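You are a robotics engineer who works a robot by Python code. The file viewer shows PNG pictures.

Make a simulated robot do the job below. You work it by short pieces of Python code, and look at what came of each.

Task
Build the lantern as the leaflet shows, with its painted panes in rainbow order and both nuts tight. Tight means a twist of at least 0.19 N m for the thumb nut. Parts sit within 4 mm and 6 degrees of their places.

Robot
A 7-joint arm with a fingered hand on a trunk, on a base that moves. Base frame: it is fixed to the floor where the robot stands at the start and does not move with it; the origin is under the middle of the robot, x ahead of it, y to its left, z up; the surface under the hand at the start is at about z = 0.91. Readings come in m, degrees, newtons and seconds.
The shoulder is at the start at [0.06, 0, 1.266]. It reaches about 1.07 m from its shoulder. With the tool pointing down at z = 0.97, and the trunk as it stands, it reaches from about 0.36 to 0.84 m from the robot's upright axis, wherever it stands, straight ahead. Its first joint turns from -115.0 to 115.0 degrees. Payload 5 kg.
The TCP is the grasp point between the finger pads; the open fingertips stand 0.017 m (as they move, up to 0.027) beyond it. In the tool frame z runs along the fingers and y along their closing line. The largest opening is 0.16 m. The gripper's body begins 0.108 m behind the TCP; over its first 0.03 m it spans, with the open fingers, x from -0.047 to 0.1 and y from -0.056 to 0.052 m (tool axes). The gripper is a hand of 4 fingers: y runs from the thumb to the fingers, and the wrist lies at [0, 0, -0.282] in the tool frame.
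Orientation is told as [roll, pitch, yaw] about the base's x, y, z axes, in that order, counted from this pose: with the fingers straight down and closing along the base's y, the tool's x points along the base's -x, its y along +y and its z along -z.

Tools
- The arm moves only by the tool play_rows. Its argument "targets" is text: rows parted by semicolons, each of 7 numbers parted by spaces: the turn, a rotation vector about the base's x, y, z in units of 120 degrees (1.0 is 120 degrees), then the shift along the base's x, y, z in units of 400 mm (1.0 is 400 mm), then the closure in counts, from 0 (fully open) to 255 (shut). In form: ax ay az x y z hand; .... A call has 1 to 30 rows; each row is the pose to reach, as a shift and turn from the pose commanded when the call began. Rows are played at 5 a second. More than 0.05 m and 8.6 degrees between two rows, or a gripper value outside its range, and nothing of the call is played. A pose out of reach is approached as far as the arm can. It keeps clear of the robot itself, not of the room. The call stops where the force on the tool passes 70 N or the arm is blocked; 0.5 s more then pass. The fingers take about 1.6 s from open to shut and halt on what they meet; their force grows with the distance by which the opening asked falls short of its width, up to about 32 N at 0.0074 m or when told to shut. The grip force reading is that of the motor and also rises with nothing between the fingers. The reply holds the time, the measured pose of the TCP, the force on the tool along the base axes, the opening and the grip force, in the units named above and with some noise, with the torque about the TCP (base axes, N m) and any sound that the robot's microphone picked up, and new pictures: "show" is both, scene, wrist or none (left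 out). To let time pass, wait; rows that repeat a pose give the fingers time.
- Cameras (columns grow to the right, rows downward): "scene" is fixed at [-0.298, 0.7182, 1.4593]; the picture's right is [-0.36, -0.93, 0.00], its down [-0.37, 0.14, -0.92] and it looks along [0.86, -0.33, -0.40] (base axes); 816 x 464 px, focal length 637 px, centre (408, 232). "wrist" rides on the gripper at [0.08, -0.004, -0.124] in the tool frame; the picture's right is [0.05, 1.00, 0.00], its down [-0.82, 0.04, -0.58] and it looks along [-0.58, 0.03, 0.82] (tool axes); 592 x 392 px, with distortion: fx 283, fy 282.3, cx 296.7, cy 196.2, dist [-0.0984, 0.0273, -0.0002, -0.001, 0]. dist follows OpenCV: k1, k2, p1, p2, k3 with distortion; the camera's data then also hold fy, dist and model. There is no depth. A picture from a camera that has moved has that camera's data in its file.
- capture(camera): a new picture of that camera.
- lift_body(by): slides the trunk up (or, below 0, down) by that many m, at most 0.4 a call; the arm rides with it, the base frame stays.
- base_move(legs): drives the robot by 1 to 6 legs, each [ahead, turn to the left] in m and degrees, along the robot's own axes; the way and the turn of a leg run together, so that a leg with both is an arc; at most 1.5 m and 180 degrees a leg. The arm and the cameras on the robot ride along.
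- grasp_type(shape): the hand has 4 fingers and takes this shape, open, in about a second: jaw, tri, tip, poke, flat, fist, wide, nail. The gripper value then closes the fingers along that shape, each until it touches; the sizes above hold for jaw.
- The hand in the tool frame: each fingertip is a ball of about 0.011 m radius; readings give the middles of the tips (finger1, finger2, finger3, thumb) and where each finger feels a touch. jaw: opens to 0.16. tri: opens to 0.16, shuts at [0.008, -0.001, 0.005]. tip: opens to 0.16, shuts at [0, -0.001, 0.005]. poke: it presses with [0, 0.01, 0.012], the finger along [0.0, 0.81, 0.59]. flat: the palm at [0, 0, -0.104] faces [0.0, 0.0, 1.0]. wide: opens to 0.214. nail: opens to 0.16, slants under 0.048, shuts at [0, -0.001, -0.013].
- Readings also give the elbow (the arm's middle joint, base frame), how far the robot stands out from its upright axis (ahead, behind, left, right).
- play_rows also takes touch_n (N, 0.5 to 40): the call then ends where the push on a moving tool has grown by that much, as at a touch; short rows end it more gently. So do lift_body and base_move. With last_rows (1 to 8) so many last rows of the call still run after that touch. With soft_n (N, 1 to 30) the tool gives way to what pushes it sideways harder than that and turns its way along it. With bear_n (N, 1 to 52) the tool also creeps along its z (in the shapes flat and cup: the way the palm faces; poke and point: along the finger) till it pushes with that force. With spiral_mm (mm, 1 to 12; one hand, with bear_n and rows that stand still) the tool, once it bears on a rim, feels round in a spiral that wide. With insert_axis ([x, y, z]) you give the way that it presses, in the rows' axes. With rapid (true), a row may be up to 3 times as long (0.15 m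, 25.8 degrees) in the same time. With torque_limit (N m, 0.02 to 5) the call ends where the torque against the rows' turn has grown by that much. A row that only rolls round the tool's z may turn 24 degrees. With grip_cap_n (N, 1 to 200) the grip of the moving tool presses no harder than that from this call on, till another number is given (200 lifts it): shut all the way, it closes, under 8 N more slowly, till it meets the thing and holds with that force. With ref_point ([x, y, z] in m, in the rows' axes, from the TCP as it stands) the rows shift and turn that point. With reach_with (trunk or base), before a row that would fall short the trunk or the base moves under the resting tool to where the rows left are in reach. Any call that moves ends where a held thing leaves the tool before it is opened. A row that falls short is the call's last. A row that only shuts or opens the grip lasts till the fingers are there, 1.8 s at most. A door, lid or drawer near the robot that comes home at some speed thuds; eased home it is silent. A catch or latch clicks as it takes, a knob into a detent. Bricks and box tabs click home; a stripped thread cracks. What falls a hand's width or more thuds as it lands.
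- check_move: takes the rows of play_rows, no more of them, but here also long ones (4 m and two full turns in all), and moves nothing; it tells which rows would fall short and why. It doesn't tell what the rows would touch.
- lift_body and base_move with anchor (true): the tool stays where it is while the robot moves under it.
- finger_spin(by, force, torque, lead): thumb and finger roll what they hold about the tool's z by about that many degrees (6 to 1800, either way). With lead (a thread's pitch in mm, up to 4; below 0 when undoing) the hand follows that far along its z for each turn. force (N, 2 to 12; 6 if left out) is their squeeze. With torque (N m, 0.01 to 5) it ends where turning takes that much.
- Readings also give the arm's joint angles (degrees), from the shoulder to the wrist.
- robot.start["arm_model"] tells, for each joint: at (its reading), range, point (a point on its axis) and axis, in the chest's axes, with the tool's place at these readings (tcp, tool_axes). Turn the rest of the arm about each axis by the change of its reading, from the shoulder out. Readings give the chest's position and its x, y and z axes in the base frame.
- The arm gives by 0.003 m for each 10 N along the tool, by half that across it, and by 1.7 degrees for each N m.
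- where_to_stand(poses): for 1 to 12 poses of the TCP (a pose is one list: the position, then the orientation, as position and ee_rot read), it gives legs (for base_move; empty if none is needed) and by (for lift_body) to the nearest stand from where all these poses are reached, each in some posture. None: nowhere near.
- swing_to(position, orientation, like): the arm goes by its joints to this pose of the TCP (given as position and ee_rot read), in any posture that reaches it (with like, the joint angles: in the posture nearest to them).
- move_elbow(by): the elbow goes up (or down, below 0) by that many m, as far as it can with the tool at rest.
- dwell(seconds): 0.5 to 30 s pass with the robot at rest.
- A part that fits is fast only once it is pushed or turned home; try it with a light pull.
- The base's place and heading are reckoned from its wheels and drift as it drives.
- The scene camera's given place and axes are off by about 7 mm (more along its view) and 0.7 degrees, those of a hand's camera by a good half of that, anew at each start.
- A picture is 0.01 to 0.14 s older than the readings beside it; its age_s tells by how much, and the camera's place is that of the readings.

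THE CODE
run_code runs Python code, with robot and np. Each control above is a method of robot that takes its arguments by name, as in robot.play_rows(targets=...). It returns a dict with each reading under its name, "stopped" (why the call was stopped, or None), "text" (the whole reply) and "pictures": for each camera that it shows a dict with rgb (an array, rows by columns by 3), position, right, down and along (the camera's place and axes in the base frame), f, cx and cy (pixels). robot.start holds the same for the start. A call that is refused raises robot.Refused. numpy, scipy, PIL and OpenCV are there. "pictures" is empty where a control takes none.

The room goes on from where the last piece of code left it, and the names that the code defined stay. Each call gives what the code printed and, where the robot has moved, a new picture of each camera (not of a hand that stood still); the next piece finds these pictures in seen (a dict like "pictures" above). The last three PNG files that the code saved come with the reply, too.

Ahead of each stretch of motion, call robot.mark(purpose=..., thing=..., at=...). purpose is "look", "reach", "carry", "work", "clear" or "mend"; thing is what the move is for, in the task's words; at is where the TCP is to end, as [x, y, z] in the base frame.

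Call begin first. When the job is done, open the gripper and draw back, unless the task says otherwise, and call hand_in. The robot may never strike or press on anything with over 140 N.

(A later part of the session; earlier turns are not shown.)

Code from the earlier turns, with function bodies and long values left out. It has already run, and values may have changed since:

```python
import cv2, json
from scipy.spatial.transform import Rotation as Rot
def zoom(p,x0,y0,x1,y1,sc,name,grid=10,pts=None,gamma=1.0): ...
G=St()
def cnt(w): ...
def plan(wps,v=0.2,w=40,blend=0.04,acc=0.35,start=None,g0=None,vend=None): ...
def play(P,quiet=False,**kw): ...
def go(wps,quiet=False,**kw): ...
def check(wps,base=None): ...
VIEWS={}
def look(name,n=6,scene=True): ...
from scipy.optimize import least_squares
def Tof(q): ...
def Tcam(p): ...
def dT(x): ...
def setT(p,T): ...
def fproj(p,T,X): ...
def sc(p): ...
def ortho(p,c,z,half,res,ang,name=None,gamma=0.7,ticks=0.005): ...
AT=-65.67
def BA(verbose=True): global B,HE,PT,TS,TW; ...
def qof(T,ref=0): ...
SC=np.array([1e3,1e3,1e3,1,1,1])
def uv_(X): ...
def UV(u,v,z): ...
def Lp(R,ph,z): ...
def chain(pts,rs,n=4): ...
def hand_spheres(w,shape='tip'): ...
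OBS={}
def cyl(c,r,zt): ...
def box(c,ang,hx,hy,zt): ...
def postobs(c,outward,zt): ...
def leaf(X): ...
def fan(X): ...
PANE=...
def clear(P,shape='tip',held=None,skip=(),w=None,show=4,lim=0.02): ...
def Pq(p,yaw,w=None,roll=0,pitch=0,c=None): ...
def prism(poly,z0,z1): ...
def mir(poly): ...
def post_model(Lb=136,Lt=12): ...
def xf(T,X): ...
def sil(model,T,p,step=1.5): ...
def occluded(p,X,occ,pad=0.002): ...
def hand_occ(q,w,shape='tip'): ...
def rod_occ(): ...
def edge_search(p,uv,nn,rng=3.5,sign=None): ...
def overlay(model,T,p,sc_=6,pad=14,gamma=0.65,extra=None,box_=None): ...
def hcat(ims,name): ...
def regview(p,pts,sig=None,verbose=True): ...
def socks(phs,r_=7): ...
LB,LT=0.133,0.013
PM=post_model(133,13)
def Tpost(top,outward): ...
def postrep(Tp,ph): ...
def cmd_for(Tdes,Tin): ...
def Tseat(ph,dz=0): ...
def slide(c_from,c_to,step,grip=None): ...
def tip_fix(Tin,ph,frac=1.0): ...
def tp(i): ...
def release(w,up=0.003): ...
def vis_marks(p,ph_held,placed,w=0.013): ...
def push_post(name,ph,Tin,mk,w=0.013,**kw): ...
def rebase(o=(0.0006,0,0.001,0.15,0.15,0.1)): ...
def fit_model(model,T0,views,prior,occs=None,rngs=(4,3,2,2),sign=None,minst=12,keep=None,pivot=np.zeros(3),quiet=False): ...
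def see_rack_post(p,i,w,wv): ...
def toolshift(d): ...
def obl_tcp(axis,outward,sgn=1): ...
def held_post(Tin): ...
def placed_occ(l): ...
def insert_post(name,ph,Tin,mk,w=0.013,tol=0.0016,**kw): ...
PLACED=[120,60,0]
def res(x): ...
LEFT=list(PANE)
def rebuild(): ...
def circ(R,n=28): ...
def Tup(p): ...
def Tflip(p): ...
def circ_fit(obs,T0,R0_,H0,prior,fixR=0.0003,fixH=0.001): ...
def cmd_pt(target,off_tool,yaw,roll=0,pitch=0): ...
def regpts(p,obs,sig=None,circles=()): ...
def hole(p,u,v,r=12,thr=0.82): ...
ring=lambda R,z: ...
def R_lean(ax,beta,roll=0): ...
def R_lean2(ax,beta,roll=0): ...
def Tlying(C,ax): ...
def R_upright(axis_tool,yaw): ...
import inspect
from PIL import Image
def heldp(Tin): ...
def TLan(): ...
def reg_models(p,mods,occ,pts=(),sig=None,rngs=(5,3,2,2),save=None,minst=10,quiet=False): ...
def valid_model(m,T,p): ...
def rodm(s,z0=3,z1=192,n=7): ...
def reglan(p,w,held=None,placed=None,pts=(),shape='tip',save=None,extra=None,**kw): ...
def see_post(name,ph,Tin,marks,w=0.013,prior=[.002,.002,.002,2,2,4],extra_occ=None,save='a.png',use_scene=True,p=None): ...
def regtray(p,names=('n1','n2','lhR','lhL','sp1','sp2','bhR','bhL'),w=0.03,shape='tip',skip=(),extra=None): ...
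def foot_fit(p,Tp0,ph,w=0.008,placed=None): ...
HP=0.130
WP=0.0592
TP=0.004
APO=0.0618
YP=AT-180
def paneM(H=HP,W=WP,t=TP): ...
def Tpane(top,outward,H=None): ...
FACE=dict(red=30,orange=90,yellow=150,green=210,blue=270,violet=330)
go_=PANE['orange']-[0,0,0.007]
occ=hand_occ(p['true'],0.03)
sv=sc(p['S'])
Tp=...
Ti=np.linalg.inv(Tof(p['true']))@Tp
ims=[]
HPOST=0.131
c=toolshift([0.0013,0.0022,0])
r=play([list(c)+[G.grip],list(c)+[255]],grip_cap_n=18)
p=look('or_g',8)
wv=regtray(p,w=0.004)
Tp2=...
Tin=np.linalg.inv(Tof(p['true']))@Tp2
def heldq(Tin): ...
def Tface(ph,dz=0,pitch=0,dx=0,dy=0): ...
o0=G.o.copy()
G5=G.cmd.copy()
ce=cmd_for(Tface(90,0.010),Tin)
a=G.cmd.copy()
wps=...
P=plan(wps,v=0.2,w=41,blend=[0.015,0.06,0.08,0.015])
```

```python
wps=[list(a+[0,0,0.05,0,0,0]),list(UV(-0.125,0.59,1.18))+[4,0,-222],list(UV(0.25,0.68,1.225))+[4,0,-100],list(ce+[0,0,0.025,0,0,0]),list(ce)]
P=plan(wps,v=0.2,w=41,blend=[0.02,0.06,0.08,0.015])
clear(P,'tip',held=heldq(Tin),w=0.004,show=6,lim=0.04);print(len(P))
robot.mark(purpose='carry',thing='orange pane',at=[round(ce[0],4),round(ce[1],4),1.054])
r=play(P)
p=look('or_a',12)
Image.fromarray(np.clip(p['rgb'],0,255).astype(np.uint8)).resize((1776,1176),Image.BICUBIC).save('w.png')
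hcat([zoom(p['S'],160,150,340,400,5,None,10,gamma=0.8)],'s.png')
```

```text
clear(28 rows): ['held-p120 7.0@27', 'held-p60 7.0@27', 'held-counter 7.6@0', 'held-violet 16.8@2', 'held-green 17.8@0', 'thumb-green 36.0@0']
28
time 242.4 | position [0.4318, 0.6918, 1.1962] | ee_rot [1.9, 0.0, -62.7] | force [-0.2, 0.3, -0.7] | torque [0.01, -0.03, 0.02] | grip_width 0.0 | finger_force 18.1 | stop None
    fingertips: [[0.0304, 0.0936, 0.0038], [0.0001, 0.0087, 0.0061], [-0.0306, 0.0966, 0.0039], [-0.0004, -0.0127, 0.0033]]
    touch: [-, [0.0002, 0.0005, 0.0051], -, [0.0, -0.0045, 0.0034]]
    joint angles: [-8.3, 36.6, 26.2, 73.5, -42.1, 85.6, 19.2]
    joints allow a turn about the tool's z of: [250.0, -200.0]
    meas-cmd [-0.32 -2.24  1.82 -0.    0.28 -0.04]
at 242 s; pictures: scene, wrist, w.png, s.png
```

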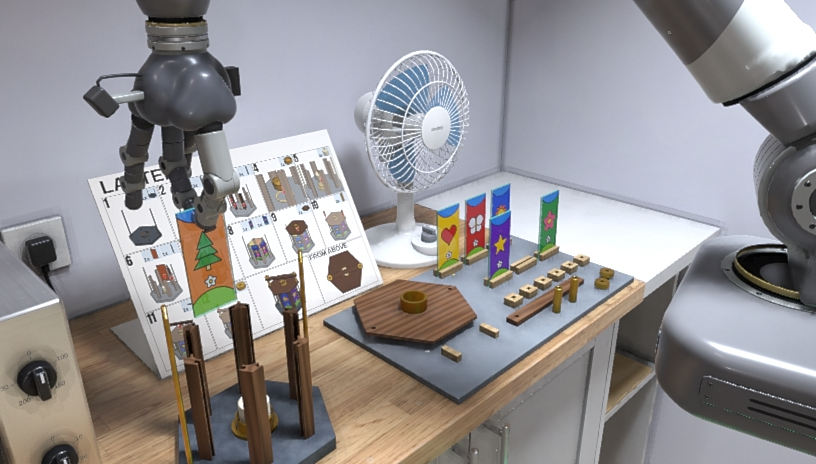

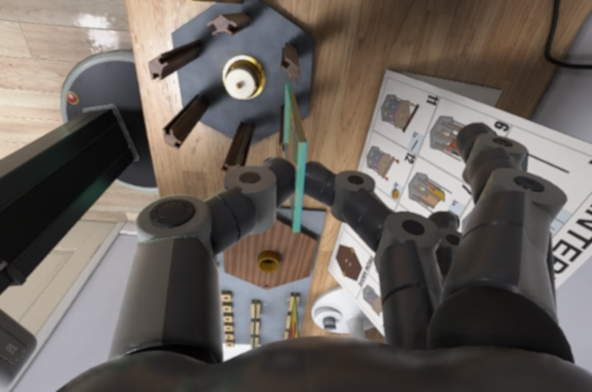

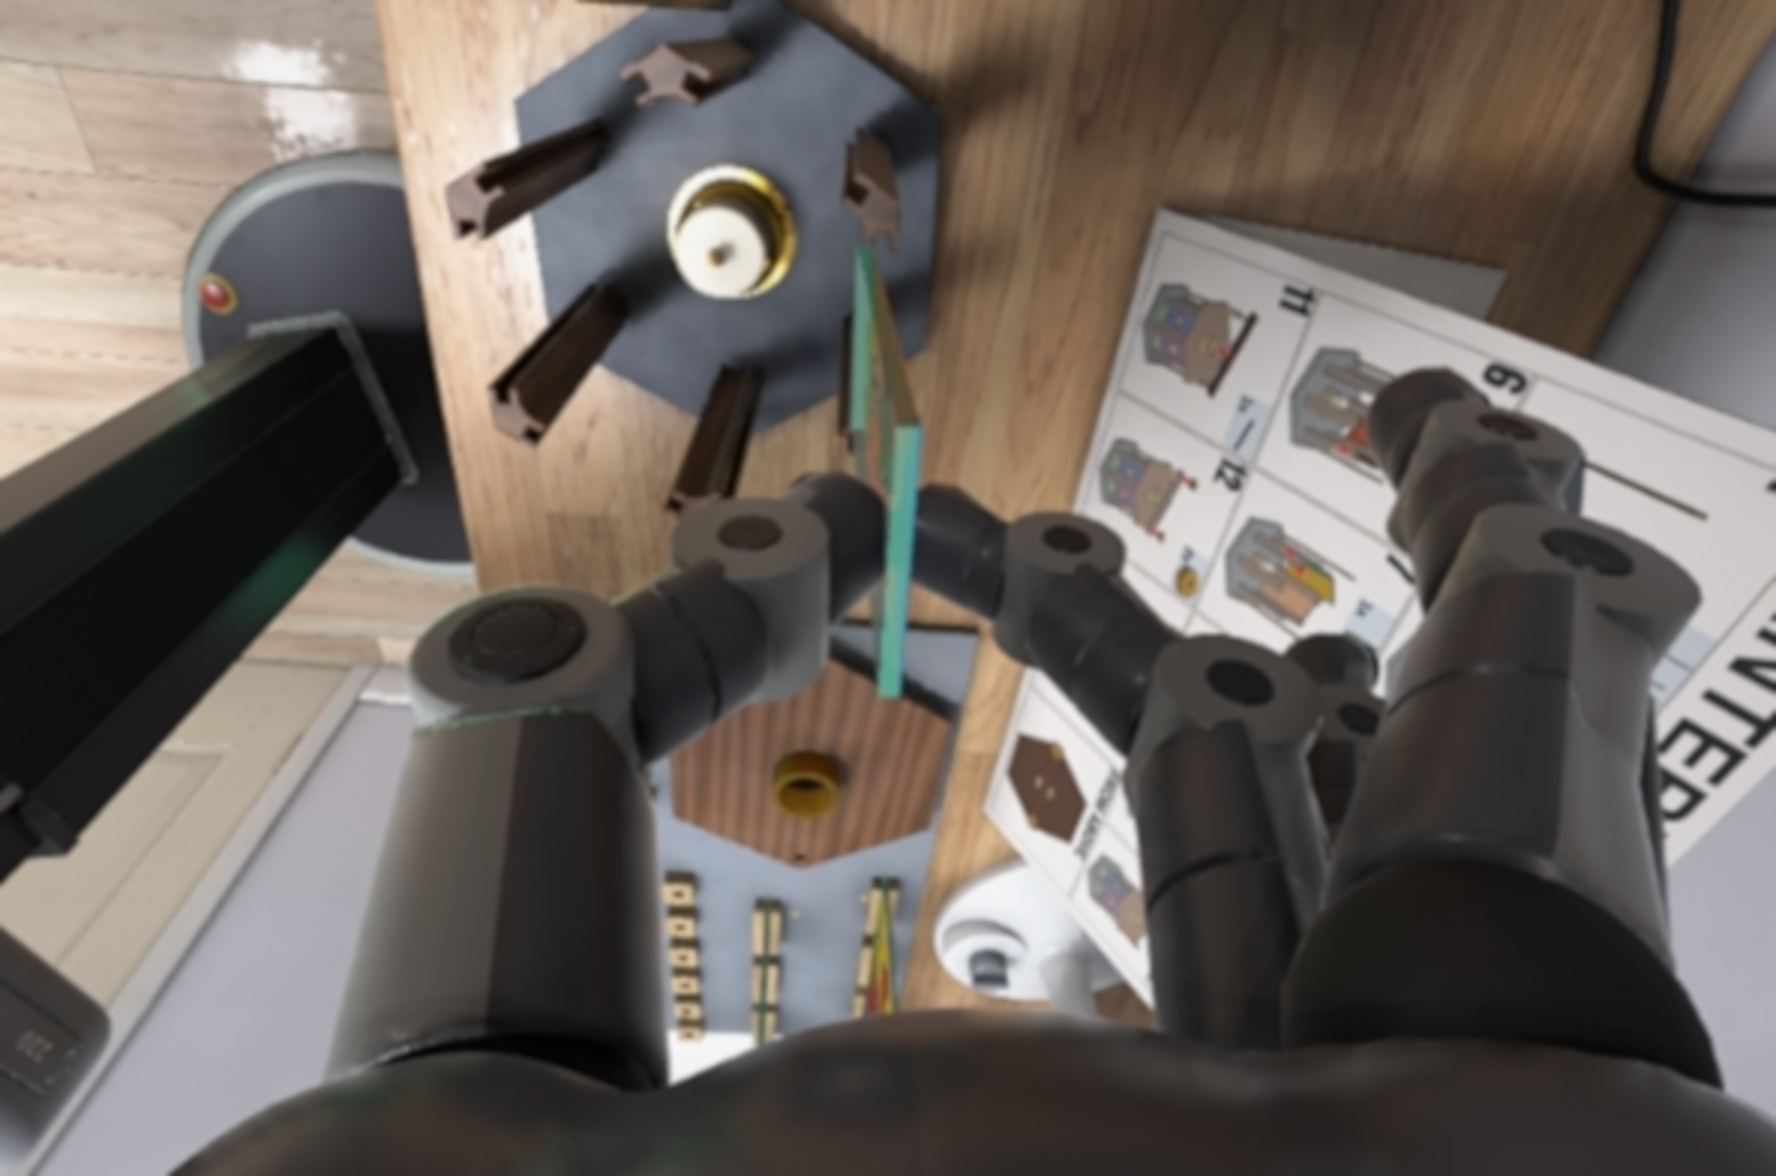

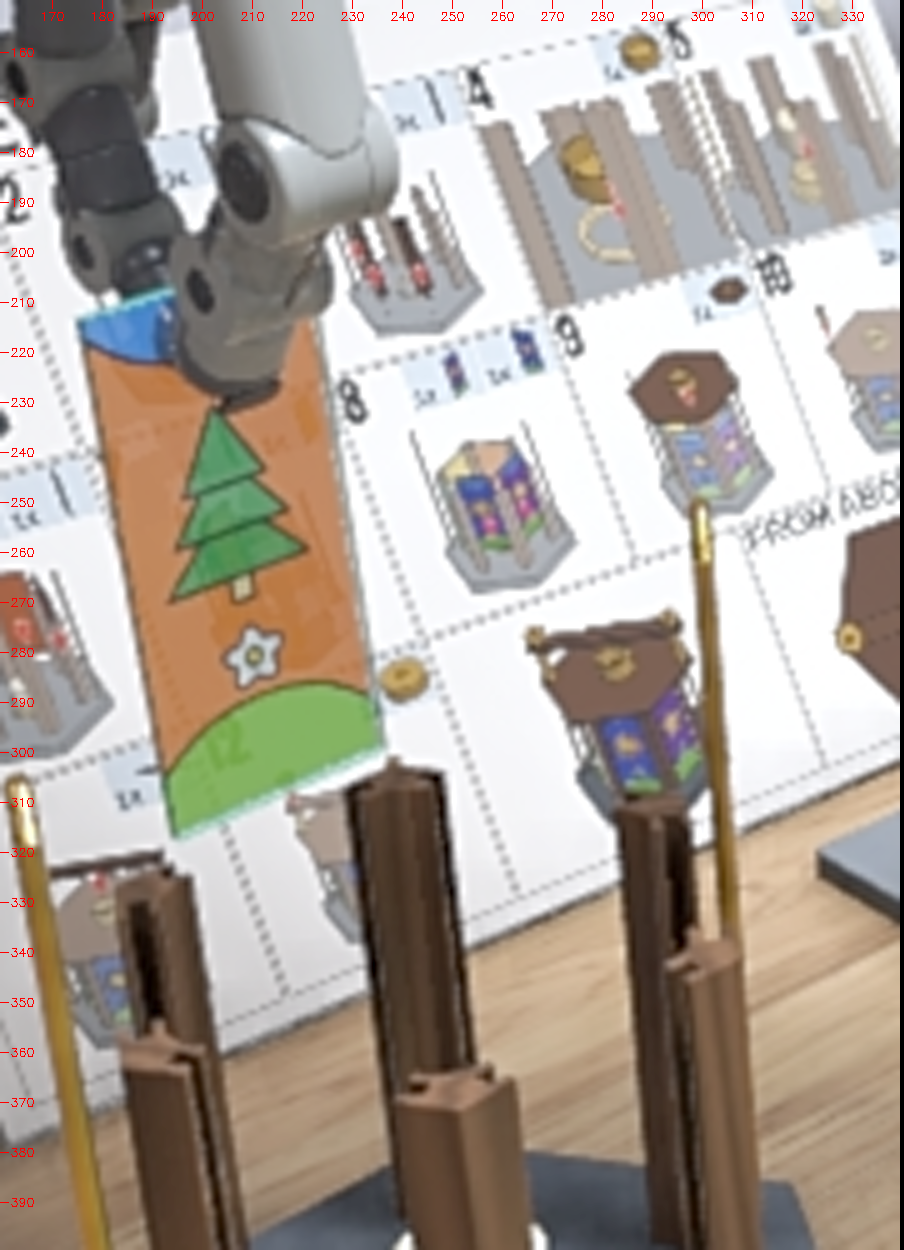

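```python
def postM(H=131.0,z0=0):
    m=[prism([(0,6.2),(6.5,2.5),(6.5,-0.45),(4.35,-4.6),(3.2,-6.5),(-3.2,-6.5),(-4.35,-4.6),(-6.5,-0.45),(-6.5,2.5)],z0,H)]
    for s in(1,-1):
        m.append(prism([(0,6.2),(s*12.25,-0.85),(s*11.15,-2.8),(-s*1.1,4.25)],z0,H))
        m.append(prism([(s*4.35,-4.6),(s*8.8,-7.2),(s*7.7,-9.15),(s*3.2,-6.55)],z0,H))
    return m
PM2=postM()
OUTL=np.array([(0,6.2),(12.25,-0.85),(11.15,-2.8),(6.55,-0.2),(4.2,-4.5),(8.8,-7.2),(7.7,-9.15),(3.2,-6.55),(-3.2,-6.55),(-7.7,-9.15),(-8.8,-7.2),(-4.2,-4.5),(-6.55,-0.2),(-11.15,-2.8),(-12.25,-0.85)])*1e-3
def Tp0(a):
    T=np.eye(4);T[:3,:3]=Rot.from_euler('z',B[3]+a-90,degrees=True).as_matrix();T[:3,3]=Lp(B[4],a,B[2]);return T
PT_={a:Tp0(a) for a in range(0,360,60)}
Tg=Tin.copy()
wv=reglan(p,0.004,heldq(Tin));q=p['true'];sv=sc(p['S'])
pocc=lambda l:np.array([np.r_[Lp(B[4],a,z),0.0105] for a in l for z in np.arange(B[2],B[2]+0.125,0.005)])
hocc=hand_occ(q,0.004)
best=None
for W_,H_ in((0.0592,0.130),(0.0585,0.130),(0.058,0.130),(0.0585,0.132),(0.0585,0.128)):
    T0=Tof(q)@Tin;T0[2,3]+=HP-H_
    Tp=fit_model(paneM(H_,W_),T0,[wv,sv],[.002,.002,.002,3,2,2],hocc,pivot=np.array([0,0,H_-0.012]),rngs=(6,4,3,2,2))
    print(W_,H_,(np.linalg.inv(Tface(90))@Tp)[:3,3].round(4),np.degrees(Rot.from_matrix((np.linalg.inv(Tface(90))@Tp)[:3,:3]).as_rotvec()).round(2))
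    if best is None: best=Tp
hcat([overlay(paneM(),best,wv,6,pad=20),overlay(paneM(),best,sv,8,pad=10)],'a.png')
hcat([zoom(wv,270,35,320,165,9,None,10,gamma=0.7)],'b.png')
```

```text
reg [-0.04  1.72  0.75] [-0.03  0.01 -0.01] sd [0.5  0.48 0.56] [(100, -0.03, 0.12)] []
fit n,med [(175, 0.21), (170, 0.38)] sd [0.21 0.07 0.25 0.07 0.19 0.16]
0.0592 0.13 [ 0.0014 -0.0054  0.0129] [-2.89 -0.02 -0.07]
fit n,med [(176, 0.2), (171, 0.3)] sd [0.2  0.06 0.23 0.07 0.17 0.16]
0.0585 0.13 [ 0.0012 -0.0054  0.0129] [-2.88 -0.12 -0.16]
fit n,med [(172, 0.19), (171, 0.16)] sd [0.19 0.06 0.22 0.07 0.16 0.16]
0.058 0.13 [ 0.0012 -0.0054  0.013 ] [-2.87 -0.17 -0.3 ]
fit n,med [(174, 0.15), (172, 0.34)] sd [0.2  0.07 0.26 0.07 0.17 0.16]
0.0585 0.132 [ 0.0011 -0.0055  0.0101] [-2.89  0.08 -0.21]
fit n,med [(171, 0.16), (170, 0.31)] sd [0.19 0.06 0.22 0.07 0.17 0.16]
0.0585 0.128 [ 0.0011 -0.0055  0.0145] [-2.96 -0.   -0.17]
at 242 s; pictures: a.png, b.png
```

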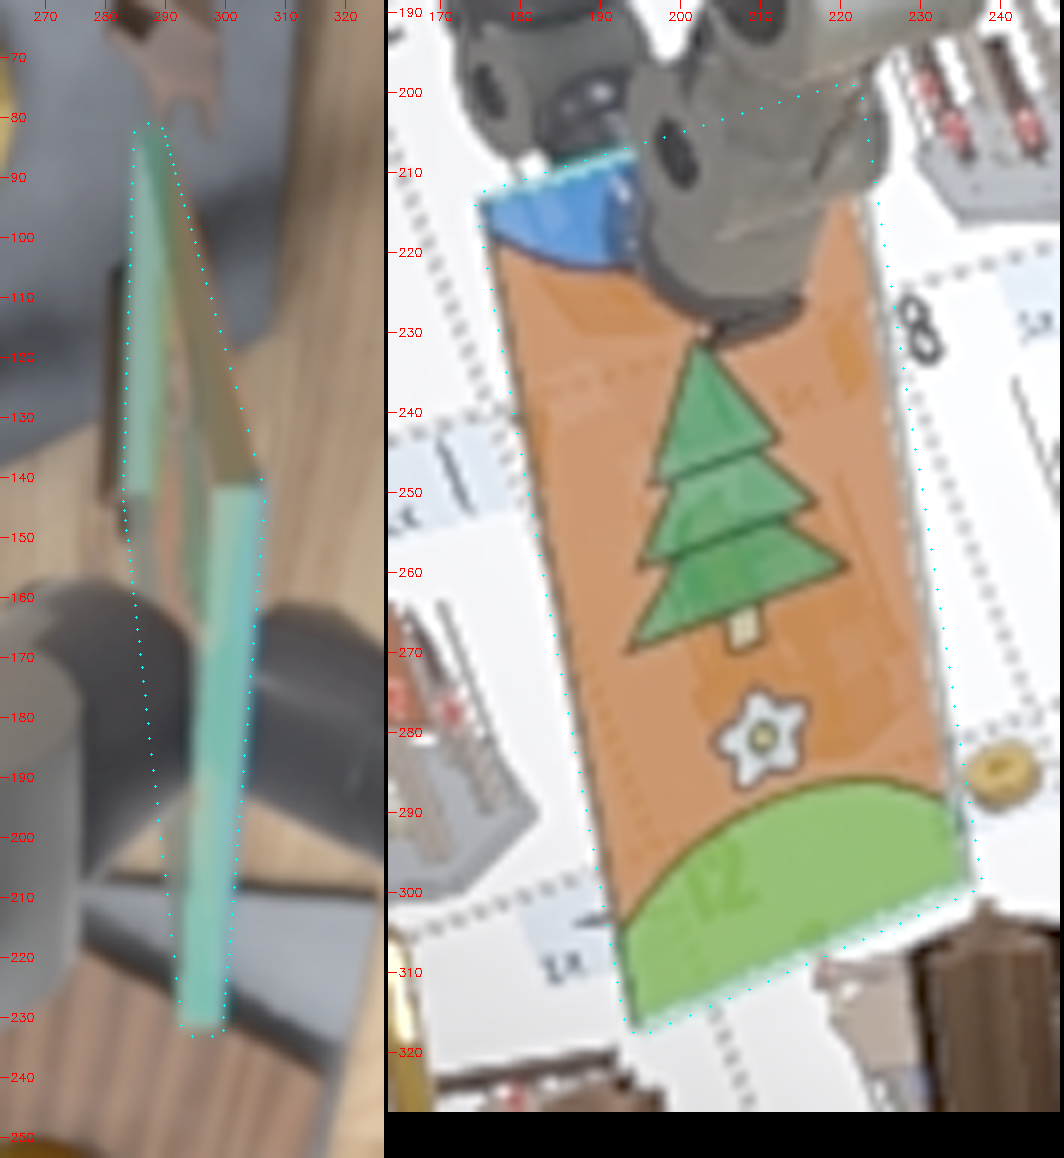

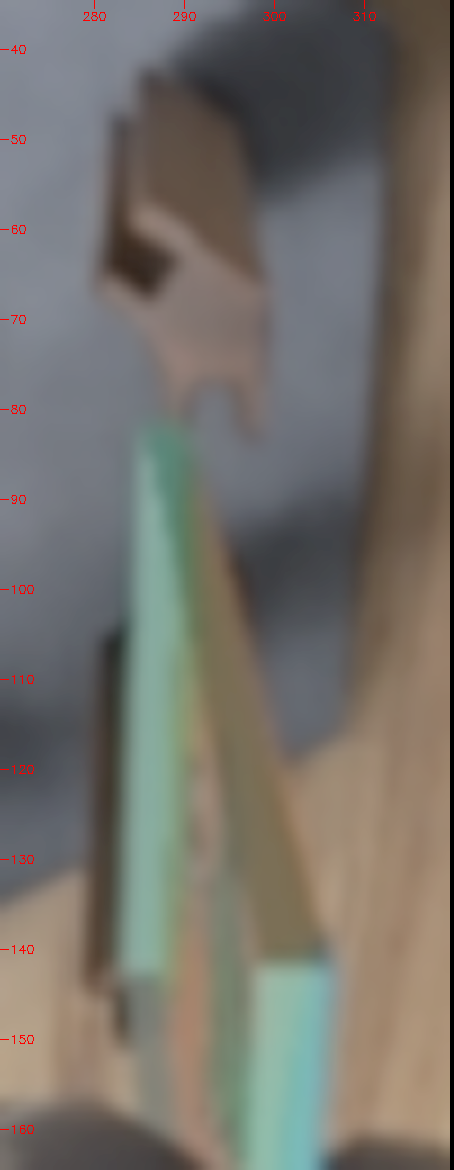

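```python
def seg_samples(p,Tc,A,Bb,step=1.2,trim=0.8):
    """A,Bb: world ends of segments -> sample fractions, seg index"""
    ua,ub=fproj(p,Tc,A),fproj(p,Tc,Bb);out=[]
    for i,(a,b) in enumerate(zip(ua,ub)):
        L_=np.linalg.norm(b-a)
        if L_<2*trim+0.3 or L_>900: continue
        m=max(1,int((L_-2*trim)/step))
        for t in (trim+(np.arange(m)+.5)/m*(L_-2*trim))/L_: out.append((i,t))
    return np.array(out)
def meas_edges(p,Tc,T,A,Bb,occ,rng,sign=None,minst=8,step=1.2,trim=0.8,pad=0.002):
    """object segments A->Bb; returns object points, edge pixels, normals, weights"""
    Y=(xf(T,np.r_[A,Bb])-Tc[:3,3])@Tc[:3,:3]
    if (Y[:,2]<0.02).any() or (np.hypot(Y[:,0],Y[:,1])>1.4*Y[:,2]).any(): return None
    S_=seg_samples(p,Tc,xf(T,A),xf(T,Bb),step,trim)
    if len(S_)==0: return None
    i=S_[:,0].astype(int);X=A[i]+(Bb[i]-A[i])*S_[:,1:2];uv=fproj(p,Tc,xf(T,X));d=fproj(p,Tc,xf(T,X+(Bb[i]-A[i])*1e-3))-uv;d/=np.linalg.norm(d,axis=1)[:,None];nn=np.c_[d[:,1],-d[:,0]]
    H_,W_=p['rgb'].shape[:2];ok=(uv[:,0]>4)&(uv[:,0]<W_-5)&(uv[:,1]>4)&(uv[:,1]<H_-5)
    if occ is not None: ok&=~occluded(setT(p,Tc),xf(T,X),occ,pad)
    if ok.sum()==0: return None
    X,uv,nn=X[ok],uv[ok],nn[ok];o,st=edge_search(p,uv,nn,rng,sign);k=st>minst
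    if k.sum()==0: return None
    return X[k],uv[k]+o[k,None]*nn[k],nn[k],np.minimum(st[k]/35,1)
rob=lambda e,s=0.5:np.sign(e)*np.sqrt(np.log1p((e/s)**2))*s
OA=np.c_[OUTL,np.full(len(OUTL),0.131)];OB=np.roll(OA,-1,0)
VV={'k_ab':[0,60,120],'k_low':[0,60,120],'p180a':[0,60,120],'p180b':[0,60,120],'p180bs':[0,60,120],'p240a2':[0,60,120,180],'p240b':[0,60,120,180],'p240s':[0,60,120,180],'p300a':[0,60,120,180,240],'p300b':[0,60,120,180,240],'p300s':[0,60,120,180,240],'or_a':[0,120,180,240,300]}
names=list(VV);angs=list(range(0,360,60))
def unpack(x):
    Ps={a:Tp0(a)@dT(np.r_[x[3*i:3*i+2],x[18],0,0,x[3*i+2]]) for i,a in enumerate(angs)}
    Cs={n:Tof(VIEWS[n]['true'])@dT(x[19+6*j:25+6*j])@HE for j,n in enumerate(names)};return Ps,Cs
sg=np.r_[np.tile([.0005,.0005,.06],6),.002,np.tile([.0004,.0004,.0007,.001,.001,.0015],len(names))];x=np.zeros(len(sg))
for rng in(2.5,1.5,1.2,1.2):
    Ps,Cs=unpack(x);D=[]
    for n in names:
        v=VIEWS[n];oc=hand_occ(v['true'],0.036 if n[0]=='k' else 0.008)
        for a in VV[n]:
            m=meas_edges(v,Cs[n],Ps[a],OA,OB,oc,rng)
            if m is not None and len(m[0])>12: D.append((n,a,m))
    def res(x):
        Ps,Cs=unpack(x);return np.concatenate([x/sg]+[rob(((fproj(VIEWS[n],Cs[n],xf(Ps[a],m[0]))-m[1])*m[2]).sum(1))*m[3]/0.7 for n,a,m in D])
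    s=least_squares(res,x,x_scale=sg);x=s.x
Ps,Cs=unpack(x);sd=np.sqrt(np.diag(np.linalg.inv(s.jac.T@s.jac)))
for i,a in enumerate(angs): print(a,(x[3*i:3*i+3]*[1e3,1e3,57.3]).round(2),(sd[3*i:3*i+3]*[1e3,1e3,57.3]).round(2),sum(1 for d in D if d[1]==a))
print('dH',x[18]*1e3,sd[18]*1e3);print({n:(x[19+6*j:22+6*j]*1e3).round(1).tolist() for j,n in enumerate(names)})
def top_ortho(v,Tc,T,half=0.016,res=0.0001,outl=True,extra=None):
    c=xf(T,np.array([0,0,0.131]));ang=np.degrees(np.arctan2(T[1,0],T[0,0]));im=ortho(setT(v,Tc),c,c[2],half,res,ang,gamma=0.6,ticks=None)
    if outl: cv2.polylines(im,[np.round(np.c_[(OUTL[:,0]+half)/res,(half-OUTL[:,1])/res]).astype(np.int32)],True,(0,255,255),1)
    return im
hcat([top_ortho(VIEWS['or_a'],Cs['or_a'],Ps[a]) for a in(120,180,240,300)],'a.png')
hcat([top_ortho(VIEWS[n],Cs[n],Ps[a]) for n,a in(('p300b',0),('p240b',60),('p180a',60),('p240b',120))],'b.png')
```

```text
0 [ 0.27 -0.4   0.11] [0.12 0.12 0.14] 12
60 [ 0.21 -0.59  0.25] [0.13 0.15 0.29] 7
120 [ 0.13 -0.72 -0.7 ] [0.13 0.17 0.28] 7
180 [-0.03 -0.54  1.87] [0.14 0.17 0.4 ] 6
240 [-0.49  0.04 -0.29] [0.24 0.19 0.97] 2
300 [-0.26  0.12 -1.25] [0.31 0.25 1.68] 1
dH 1.523871667677971 0.25999940115560816
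{'k_ab': [-0.3, 0.2, 0.0], 'k_low': [-0.7, -0.6, 0.4], 'p180a': [-0.0, -0.4, -0.2], 'p180b': [-0.1, -0.4, -0.2], 'p180bs': [0.0, -0.1, -0.3], 'p240a2': [-0.4, -0.3, -0.2], 'p240b': [0.1, -0.0, -0.2], 'p240s': [-0.0, -0.1, -0.5], 'p300a': [-0.4, -0.2, 0.0], 'p300b': [-0.5, -0.4, 0.4], 'p300s': [-0.8, -0.4, -0.1], 'or_a': [-0.7, -0.3, 0.4]}
at 242 s; pictures: a.png, b.png
```

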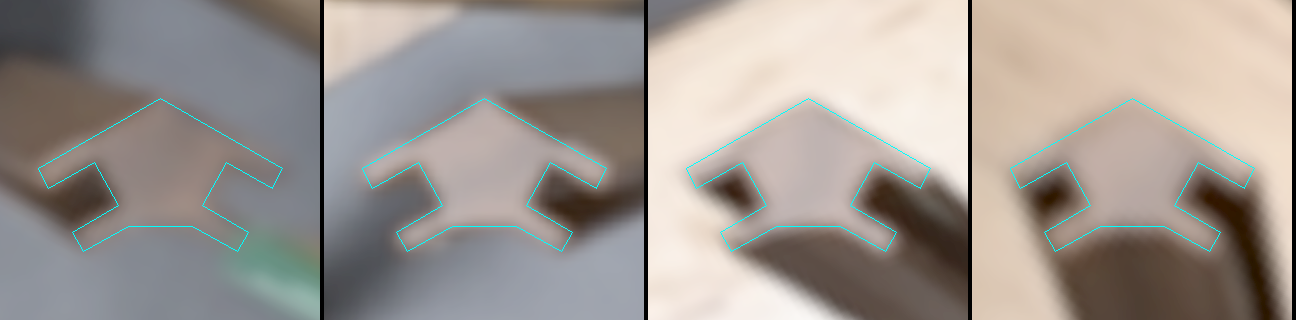

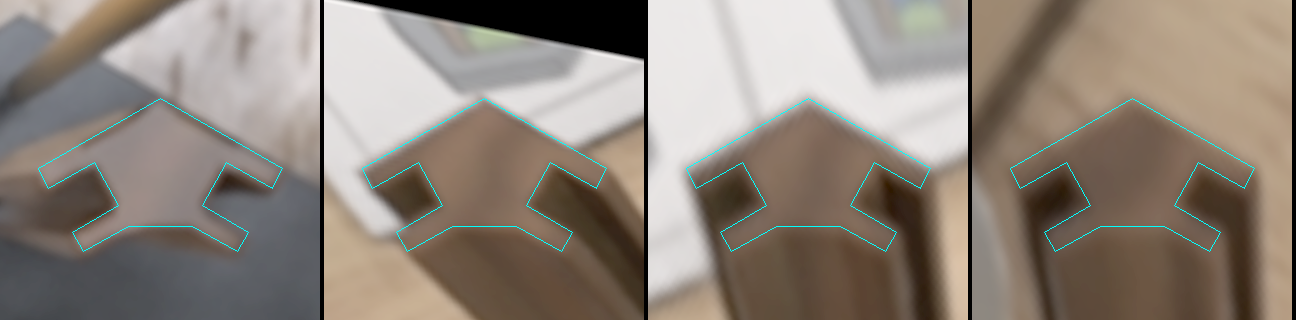

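```python
PS={a:Ps[a].copy() for a in Ps};WP=0.058;HP=0.130
def Tgroove(ph):
    n=xf(PS[(ph+30)%360],np.array([0.00538,-0.00235,0.131]));f=xf(PS[(ph-30)%360],np.array([-0.00538,-0.00235,0.131]))
    n2=xf(PS[(ph+30)%360],np.array([0.0078,-0.00375,0.131]));f2=xf(PS[(ph-30)%360],np.array([-0.0078,-0.00375,0.131]))
    ex=(f2-n2);ex[2]=0;ex/=np.linalg.norm(ex);ez=np.array([0,0,1.]);ey=np.cross(ez,ex);o=(n+f)/2;o=o+ey*(((n2+f2)/2-o)@ey)
    T=np.eye(4);T[:3,:3]=np.c_[ex,ey,ez];T[:3,3]=o;return T,np.linalg.norm(n-f)
for ph in FACE.values(): print(ph,round(Tgroove(ph)[1]*1e3,2))
def pane_occ(T,r=0.003): return np.array([np.r_[xf(T,np.array([x,0,z])),r] for z in np.linspace(0.002,HP-0.002,33) for x in np.linspace(-0.027,0.027,15)])
def reg_tops(p,Tc0,occ,posts=range(0,360,60),sg=np.array([.001,.001,.001,.0012,.0012,.002]),pivot=None,quiet=False,rngs=(2.5,1.5,1.2)):
    x=np.zeros(6);Pv=np.eye(4);Pv[:3,3]=Tc0[:3,3] if pivot is None else pivot
    Tx=lambda x:Pv@dT(x)@np.linalg.inv(Pv)@Tc0
    for rng in rngs:
        D=[(a,meas_edges(p,Tx(x),PS[a],OA,OB,occ,rng,pad=0.0005)) for a in posts];D=[d for d in D if d[1] is not None and len(d[1][0])>8]
        res=lambda x:np.concatenate([x/sg]+[rob(((fproj(p,Tx(x),xf(PS[a],m[0]))-m[1])*m[2]).sum(1))*m[3]/0.7 for a,m in D])
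        s=least_squares(res,x,x_scale=sg);x=s.x
    if not quiet: print('tops',(x[:3]*1e3).round(2),np.degrees(x[3:]).round(2),[(a,len(m[0])) for a,m in D])
    return Tx(x)
def panerep(Tp,ph):
    Tg,L_=Tgroove(ph);Tr=np.linalg.inv(Tg)@Tp
    n=xf(Tr,np.array([-WP/2,0,0]))+[WP/2,0,0];f=xf(Tr,np.array([WP/2,0,0]))-[WP/2,0,0]
    print('near',(n*1e3).round(2),'far',(f*1e3).round(2),'top',(xf(Tr,np.array([0,0,HP]))*1e3).round(1),'rot',np.degrees(Rot.from_matrix(Tr[:3,:3]).as_rotvec()).round(2));return Tr
INS=[]
def ins_occ(): return [pane_occ(Tgroove(FACE[k])[0]@dT(np.r_[0,0,-0.1325,0,0,0])) for k in INS]
def see_pane(name,ph,Tin,p=None,shape='tip',use_scene=True,prior=[.002,.002,.001,2,2,1.5],rngs=(5,3,2,1.5),show=True,keep=None):
    p=look(name,12) if p is None else p
    wv=reglan(p,0.004,heldq(Tin),shape=shape,quiet=True,extra=np.vstack(ins_occ()) if INS else None);q=p['true'];ho=hand_occ(q,0.004,shape)
    Tc=reg_tops(p,Tcam(wv),np.vstack([ho,pane_occ(Tof(q)@Tin),rod_occ()]))
    q=qof(Tc@np.linalg.inv(HE),q[5]);p['true']=q;wv=setT(p,Tc);sv=setT(p['S'],TS2);G.true=q;G.o=q-G.cmd
    occ=np.vstack([ho,rod_occ()]);so=np.vstack([occ,placed_occ([a for a in PLACED if (a-ph)%360 not in(30,330)])])
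    Tp=fit_model(paneM(HP,WP),Tof(q)@Tin,[wv,sv] if use_scene else [wv],prior,[occ,so],pivot=np.array([0,0,HP-0.012]),rngs=rngs,keep=keep)
    panerep(Tp,ph);Tn=np.linalg.inv(Tof(q))@Tp;print('in hand',(Tn[:3,3]*1e3).round(2),'tilt',np.degrees(Tn[:2,2]).round(2),'o',(G.o*SC).round(2))
    if show:
        ex=np.vstack([fproj(p,Tc,xf(PS[a%360],OA+(OB-OA)*t)) for a in(ph-30,ph+30) for t in(0,.5)])
        uv=fproj(p,Tc,xf(Tp,np.array([[-WP/2,0,0],[WP/2,0,0]])));bx=(uv[:,0].min()-18,uv[:,1].min()-22,uv[:,0].max()+22,uv[:,1].max()+20)
        a=overlay(paneM(HP,WP),Tp,wv,9,box_=bx)
        for u,v in ex: cv2.circle(a,(int((u-int(bx[0])+.5)*9),int((v-int(bx[1])+.5)*9)),1,(255,255,0),-1)
        hcat([a,overlay(paneM(HP,WP),Tp,sv,6,pad=16)],'a.png')
    return Tn
pS=VIEWS['or_at']['S'];TS2=reg_tops(pS,TS,rod_occ(),sg=np.array([.001,.001,.001,.001,.001,.001]),pivot=np.r_[B[:2],1.06],rngs=(2,1.5,1.2))
Tin=np.linalg.inv(Tof(VIEWS['or_a']['true']))@best
Tin=see_pane('or_a',90,Tin,p=VIEWS['or_a'])
```

```text
30 58.84
90 58.68
150 58.83
210 59.41
270 59.16
330 58.7
tops [ 1.06 -0.54 -0.12] [0.   0.03 0.  ] [(0, 23), (60, 26), (120, 25), (180, 29), (240, 35), (300, 26)]
tops [ 0.01 -0.9  -0.63] [-0.01 -0.01 -0.  ] [(0, 19), (120, 50), (180, 61), (240, 55), (300, 44)]
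fit n,med [(169, 0.2), (172, 0.2)] sd [0.19 0.07 0.22 0.07 0.16 0.16]
near [ 1.37 -5.29 11.64] far [ 1.37 -5.48 11.84] top [  0.9   1.  141.6] rot [-2.82 -0.19 -0.2 ]
in hand [ -0.19 -10.74 119.68] tilt [0.19 4.74] o [ 1.29 -2.4   0.54  0.03  0.27 -0.03]
at 242 s; pictures: a.png
```

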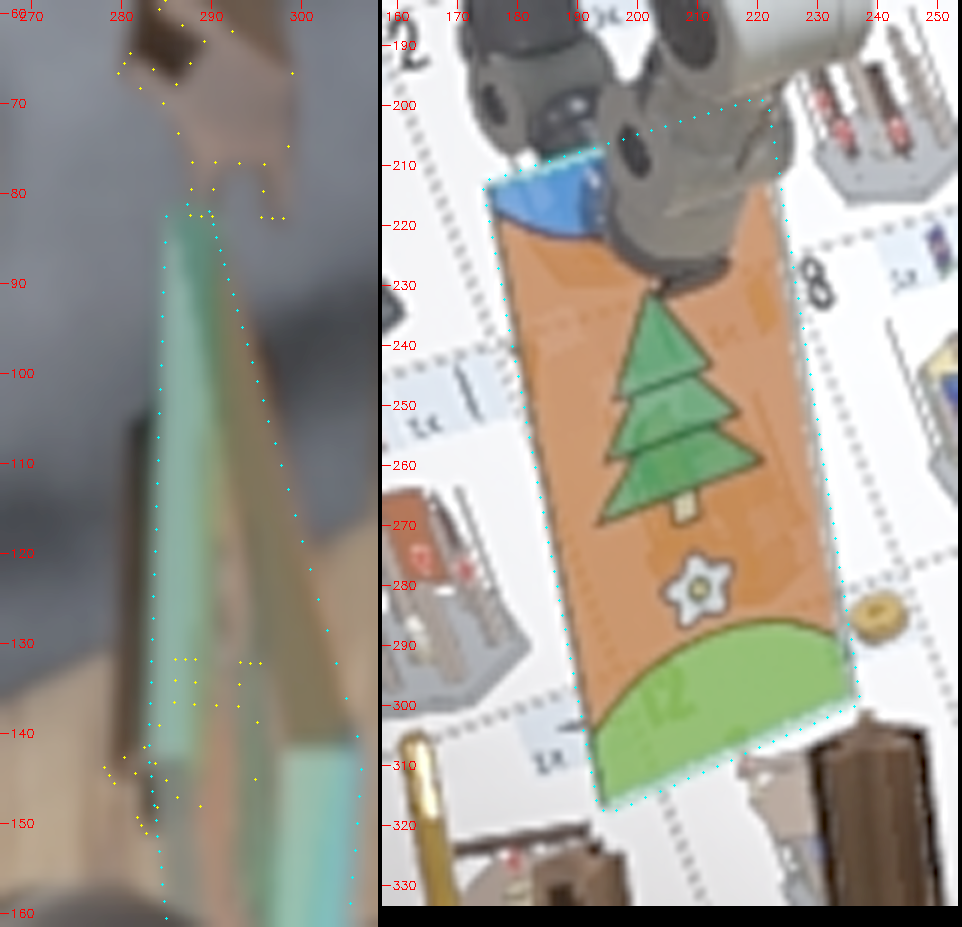

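```python
def Tdes(ph,nx,ny,nz,beta,yaw=0):
    """pane pose by its near bottom corner (offset from its seat line) and its in-plane lean"""
    Tg,_=Tgroove(ph);T=np.eye(4);T[:3,:3]=Rot.from_euler('yz',[beta,yaw],degrees=True).as_matrix()
    T[:3,3]=np.array([-WP/2+nx,ny,nz])-T[:3,:3]@np.array([-WP/2,0,0]);return Tg@T
c=cmd_for(Tdes(90,0.0013,0,0.002,-4),Tin);print(((c-G.cmd)*SC).round(2))
r=go([c],v=0.05,w=10)
Tin=see_pane('or_b',90,Tin)
```

```text
[-4.22  6.97 -7.81  2.82 -3.8   0.2 ]
time 243.8 | position [0.4291, 0.6997, 1.1863] | ee_rot [4.5, -3.8, -62.4] | force [0.0, -0.7, 0.2] | torque [0.0, 0.0, -0.01] | grip_width 0.0 | finger_force 17.8 | stop None
    fingertips: [[0.0304, 0.0936, 0.0038], [0.0001, 0.0087, 0.0061], [-0.0306, 0.0966, 0.0039], [-0.0004, -0.0127, 0.0033]]
    touch: [-, [-0.0004, 0.0001, 0.0047], -, [0.0, -0.0039, 0.0041]]
    joint angles: [-11.3, 37.8, 25.9, 72.9, -47.6, 86.2, 22.7]
    joints allow a turn about the tool's z of: [160.0, -200.0]
    meas-cmd [ 1.2  -1.31 -0.27 -0.22  0.28  0.06]
tops [-0.11 -1.3  -0.86] [-0.02  0.    0.02] [(0, 22), (60, 23), (120, 44), (180, 65), (240, 59), (300, 45)]
fit n,med [(175, 0.13), (167, 0.22)] sd [0.19 0.07 0.24 0.06 0.16 0.15]
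near [0.16 0.65 0.77] far [0.04 0.9  4.52] top [ -8.3   1.5 132.4] rot [-0.34 -3.71  0.23]
in hand [  0.37 -10.93 119.55] tilt [-0.1   4.84] o [ 2.33 -1.22 -0.92 -0.22  0.27  0.12]
at 244 s; pictures: scene, wrist, a.png
```

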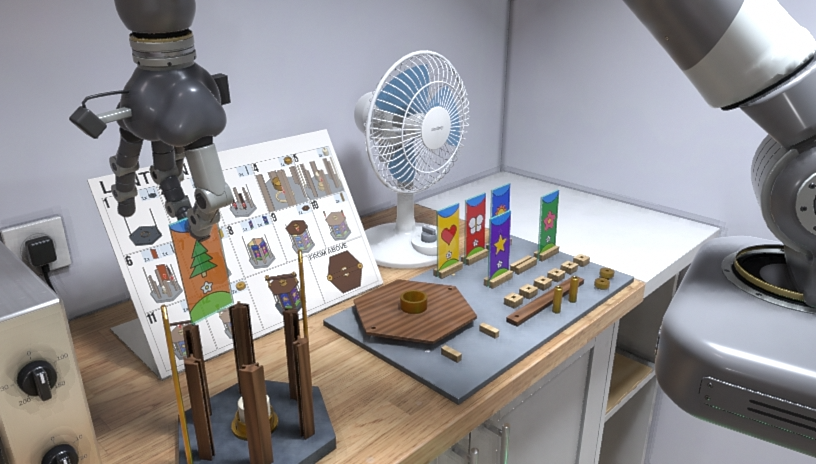

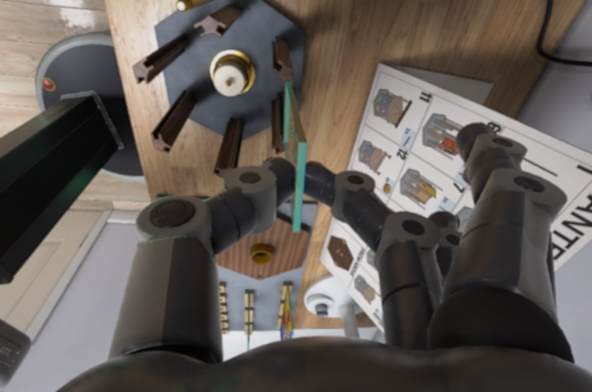

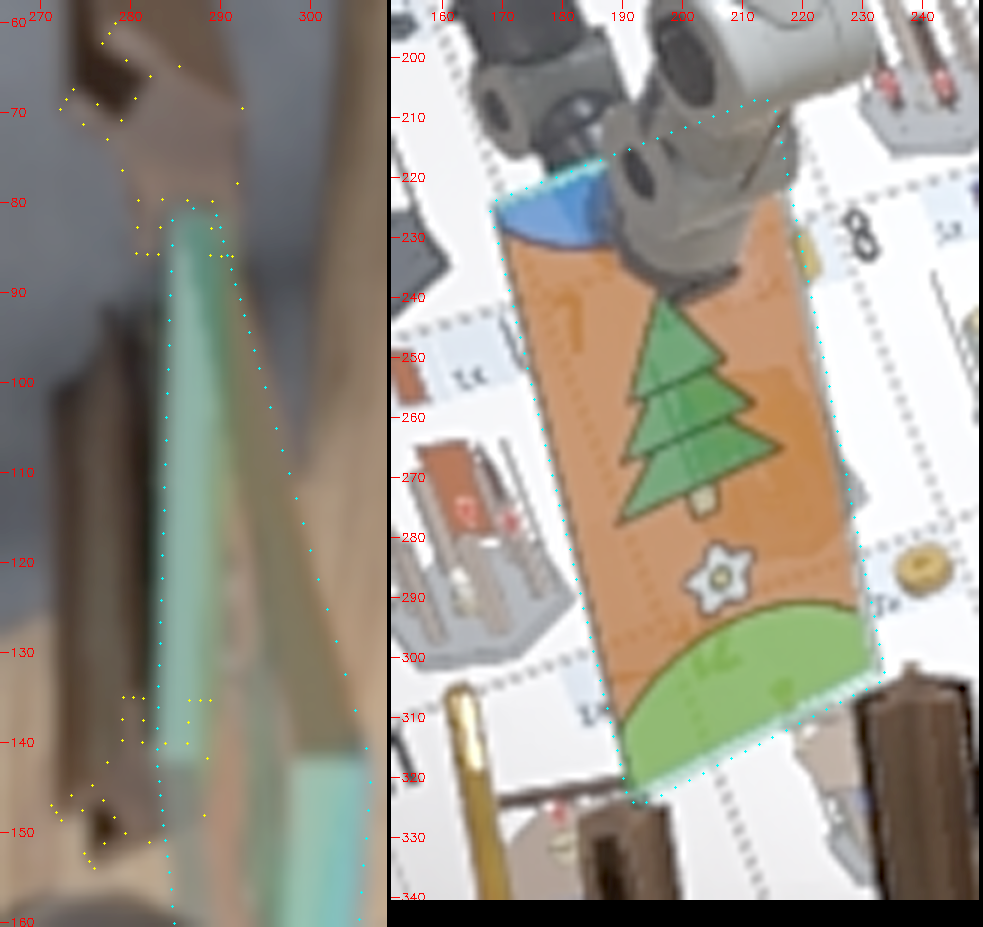

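```python
c=cmd_for(Tdes(90,0.0010,0,0.0008,-3.7),Tin);print(((c-G.cmd)*SC).round(2))
r=play([c])
Tin=see_pane('or_c',90,Tin)
```

```text
[-0.91 -1.44  0.04  0.35  0.01 -0.25]
time 244.5 | position [0.4281, 0.6997, 1.1867] | ee_rot [4.9, -4.2, -62.9] | force [0.3, -0.4, -1.0] | torque [0.03, -0.01, -0.02] | grip_width 0.0 | finger_force 17.7 | stop None
    fingertips: [[0.0304, 0.0936, 0.0038], [0.0001, 0.0087, 0.0061], [-0.0306, 0.0966, 0.0039], [-0.0004, -0.0127, 0.0033]]
    touch: [-, [-0.0005, 0.0001, 0.0054], -, [-0.0004, -0.0044, 0.0045]]
    joint angles: [-11.6, 37.5, 25.7, 73.3, -47.8, 86.1, 23.5]
    joints allow a turn about the tool's z of: [160.0, -200.0]
    meas-cmd [ 1.11  0.13  0.09 -0.17 -0.13 -0.2 ]
tops [ 0.05 -1.26 -0.63] [-0.02 -0.01 -0.02] [(0, 22), (60, 19), (120, 48), (180, 67), (240, 59), (300, 45)]
fit n,med [(175, 0.11), (165, 0.18)] sd [0.19 0.07 0.23 0.06 0.16 0.14]
near [ 1.95 -0.04  1.06] far [ 1.8  -0.29  5.19] top [-7.400e+00 -1.000e-01  1.328e+02] rot [-0.02 -4.09 -0.25]
in hand [  0.33 -11.01 119.68] tilt [-0.13  4.88] o [ 2.22 -1.3  -0.39 -0.18 -0.15 -0.17]
at 244 s; pictures: scene, wrist, a.png
```

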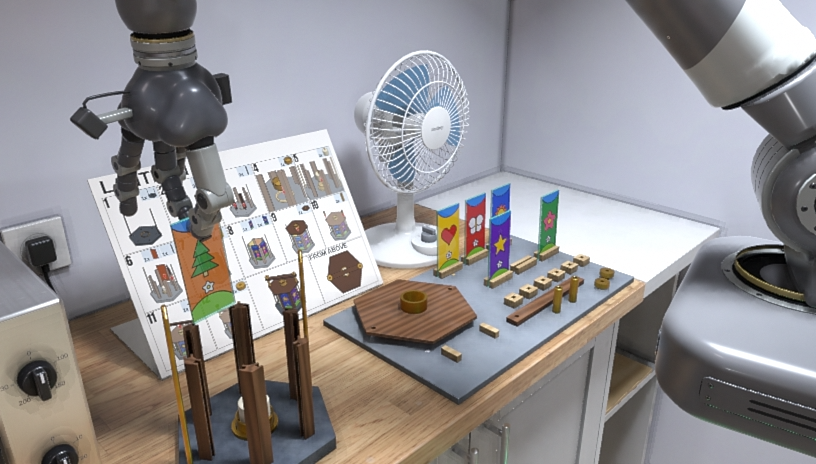

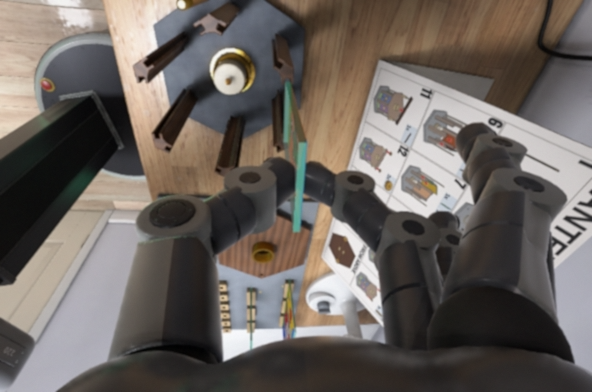

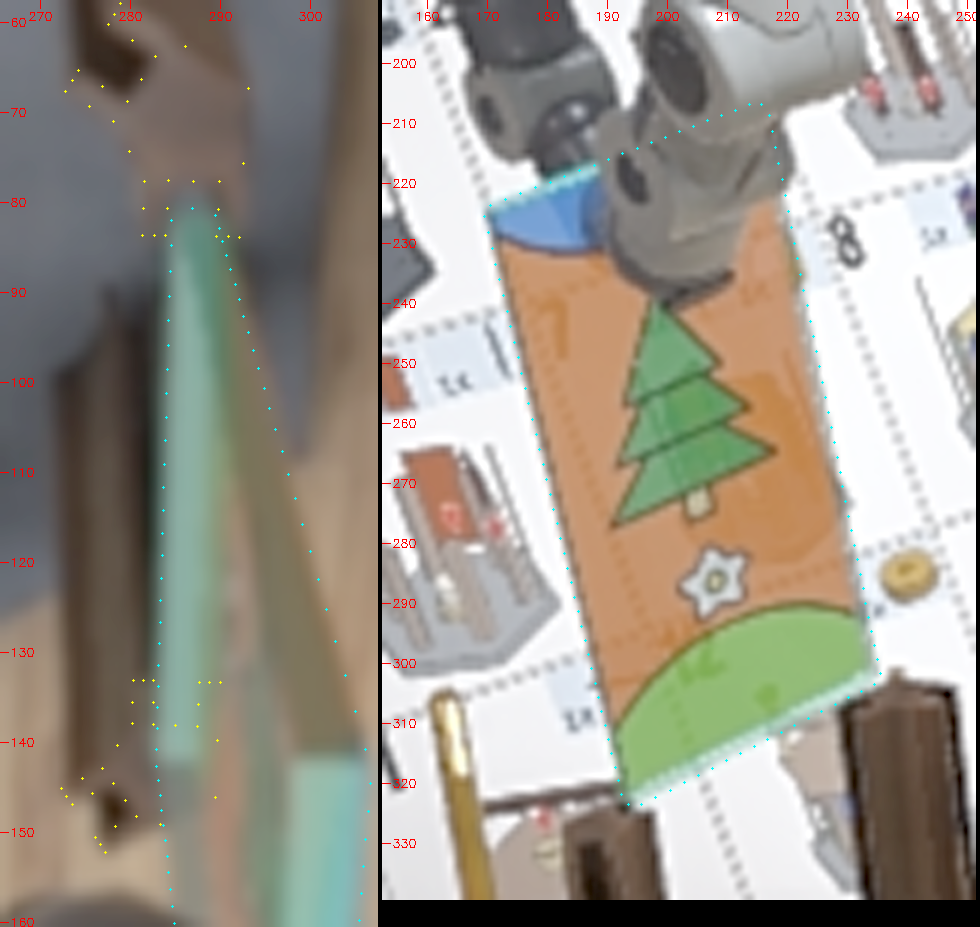

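```python
def pane_rows(ph,keys,Tin,step=0.0012):
    """keys: (nx,ny,nz,beta) of the near corner; rows follow on from the pose as measured"""
    out=[];Tr=np.linalg.inv(Tgroove(ph)[0])@Tof(G.true)@Tin
    c0=G.cmd.copy()
    for k in keys:
        c=cmd_for(Tdes(ph,*k),Tin)
        n=max(1,int(np.ceil(max(np.linalg.norm((c-c0)[:3])/step,np.abs(c-c0)[3:].max()/1.0))))
        out+=[list(c0+(c-c0)*(i+1)/n)+[255] for i in range(n)];c0=c
    return out
R_=pane_rows(90,[(0.0018,0,-0.0018,-4.1,-0.1),(-0.0006,0,-0.0024,-4.1,-0.1),(-0.0005,0,-0.007,-4.1,-0.1)],Tin);print(len(R_))
r=play(R_,touch_n=2.5)
Tin2=see_pane('or_d',90,Tin)
```

```text
10
time 246.9 | position [0.4275, 0.702, 1.179] | ee_rot [4.9, -4.2, -62.9] | force [-0.5, -0.8, 0.0] | torque [-0.06, 0.03, -0.05] | grip_width 0.0 | finger_force 18.2 | stop None
    fingertips: [[0.0304, 0.0936, 0.0038], [0.0001, 0.0087, 0.0061], [-0.0306, 0.0966, 0.0039], [-0.0004, -0.0127, 0.0033]]
    touch: [-, [-0.0002, 0.0001, 0.0052], -, [0.0002, -0.0041, 0.0038]]
    joint angles: [-11.9, 38.2, 25.6, 73.4, -47.8, 85.2, 24.3]
    joints allow a turn about the tool's z of: [160.0, -200.0]
    meas-cmd [ 1.58  0.2   0.45 -0.18 -0.12 -0.35]
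tops [ 0.07 -1.39 -0.93] [-0.02 -0.01 -0.  ] [(60, 15), (120, 44), (180, 67), (240, 59), (300, 45)]
fit n,med [(172, 0.13), (158, 0.2)] sd [0.19 0.07 0.22 0.06 0.18 0.15]
near [-1.29  0.25 -7.24] far [-1.45 -0.04 -2.97] top [-1.100e+01  1.000e-01  1.245e+02] rot [ 0.   -4.23 -0.29]
in hand [ 7.0000e-02 -1.0990e+01  1.1969e+02] tilt [0.03 4.87] o [ 1.91 -0.35 -0.58 -0.18 -0.12 -0.31]
at 247 s; pictures: scene, wrist, a.png
```

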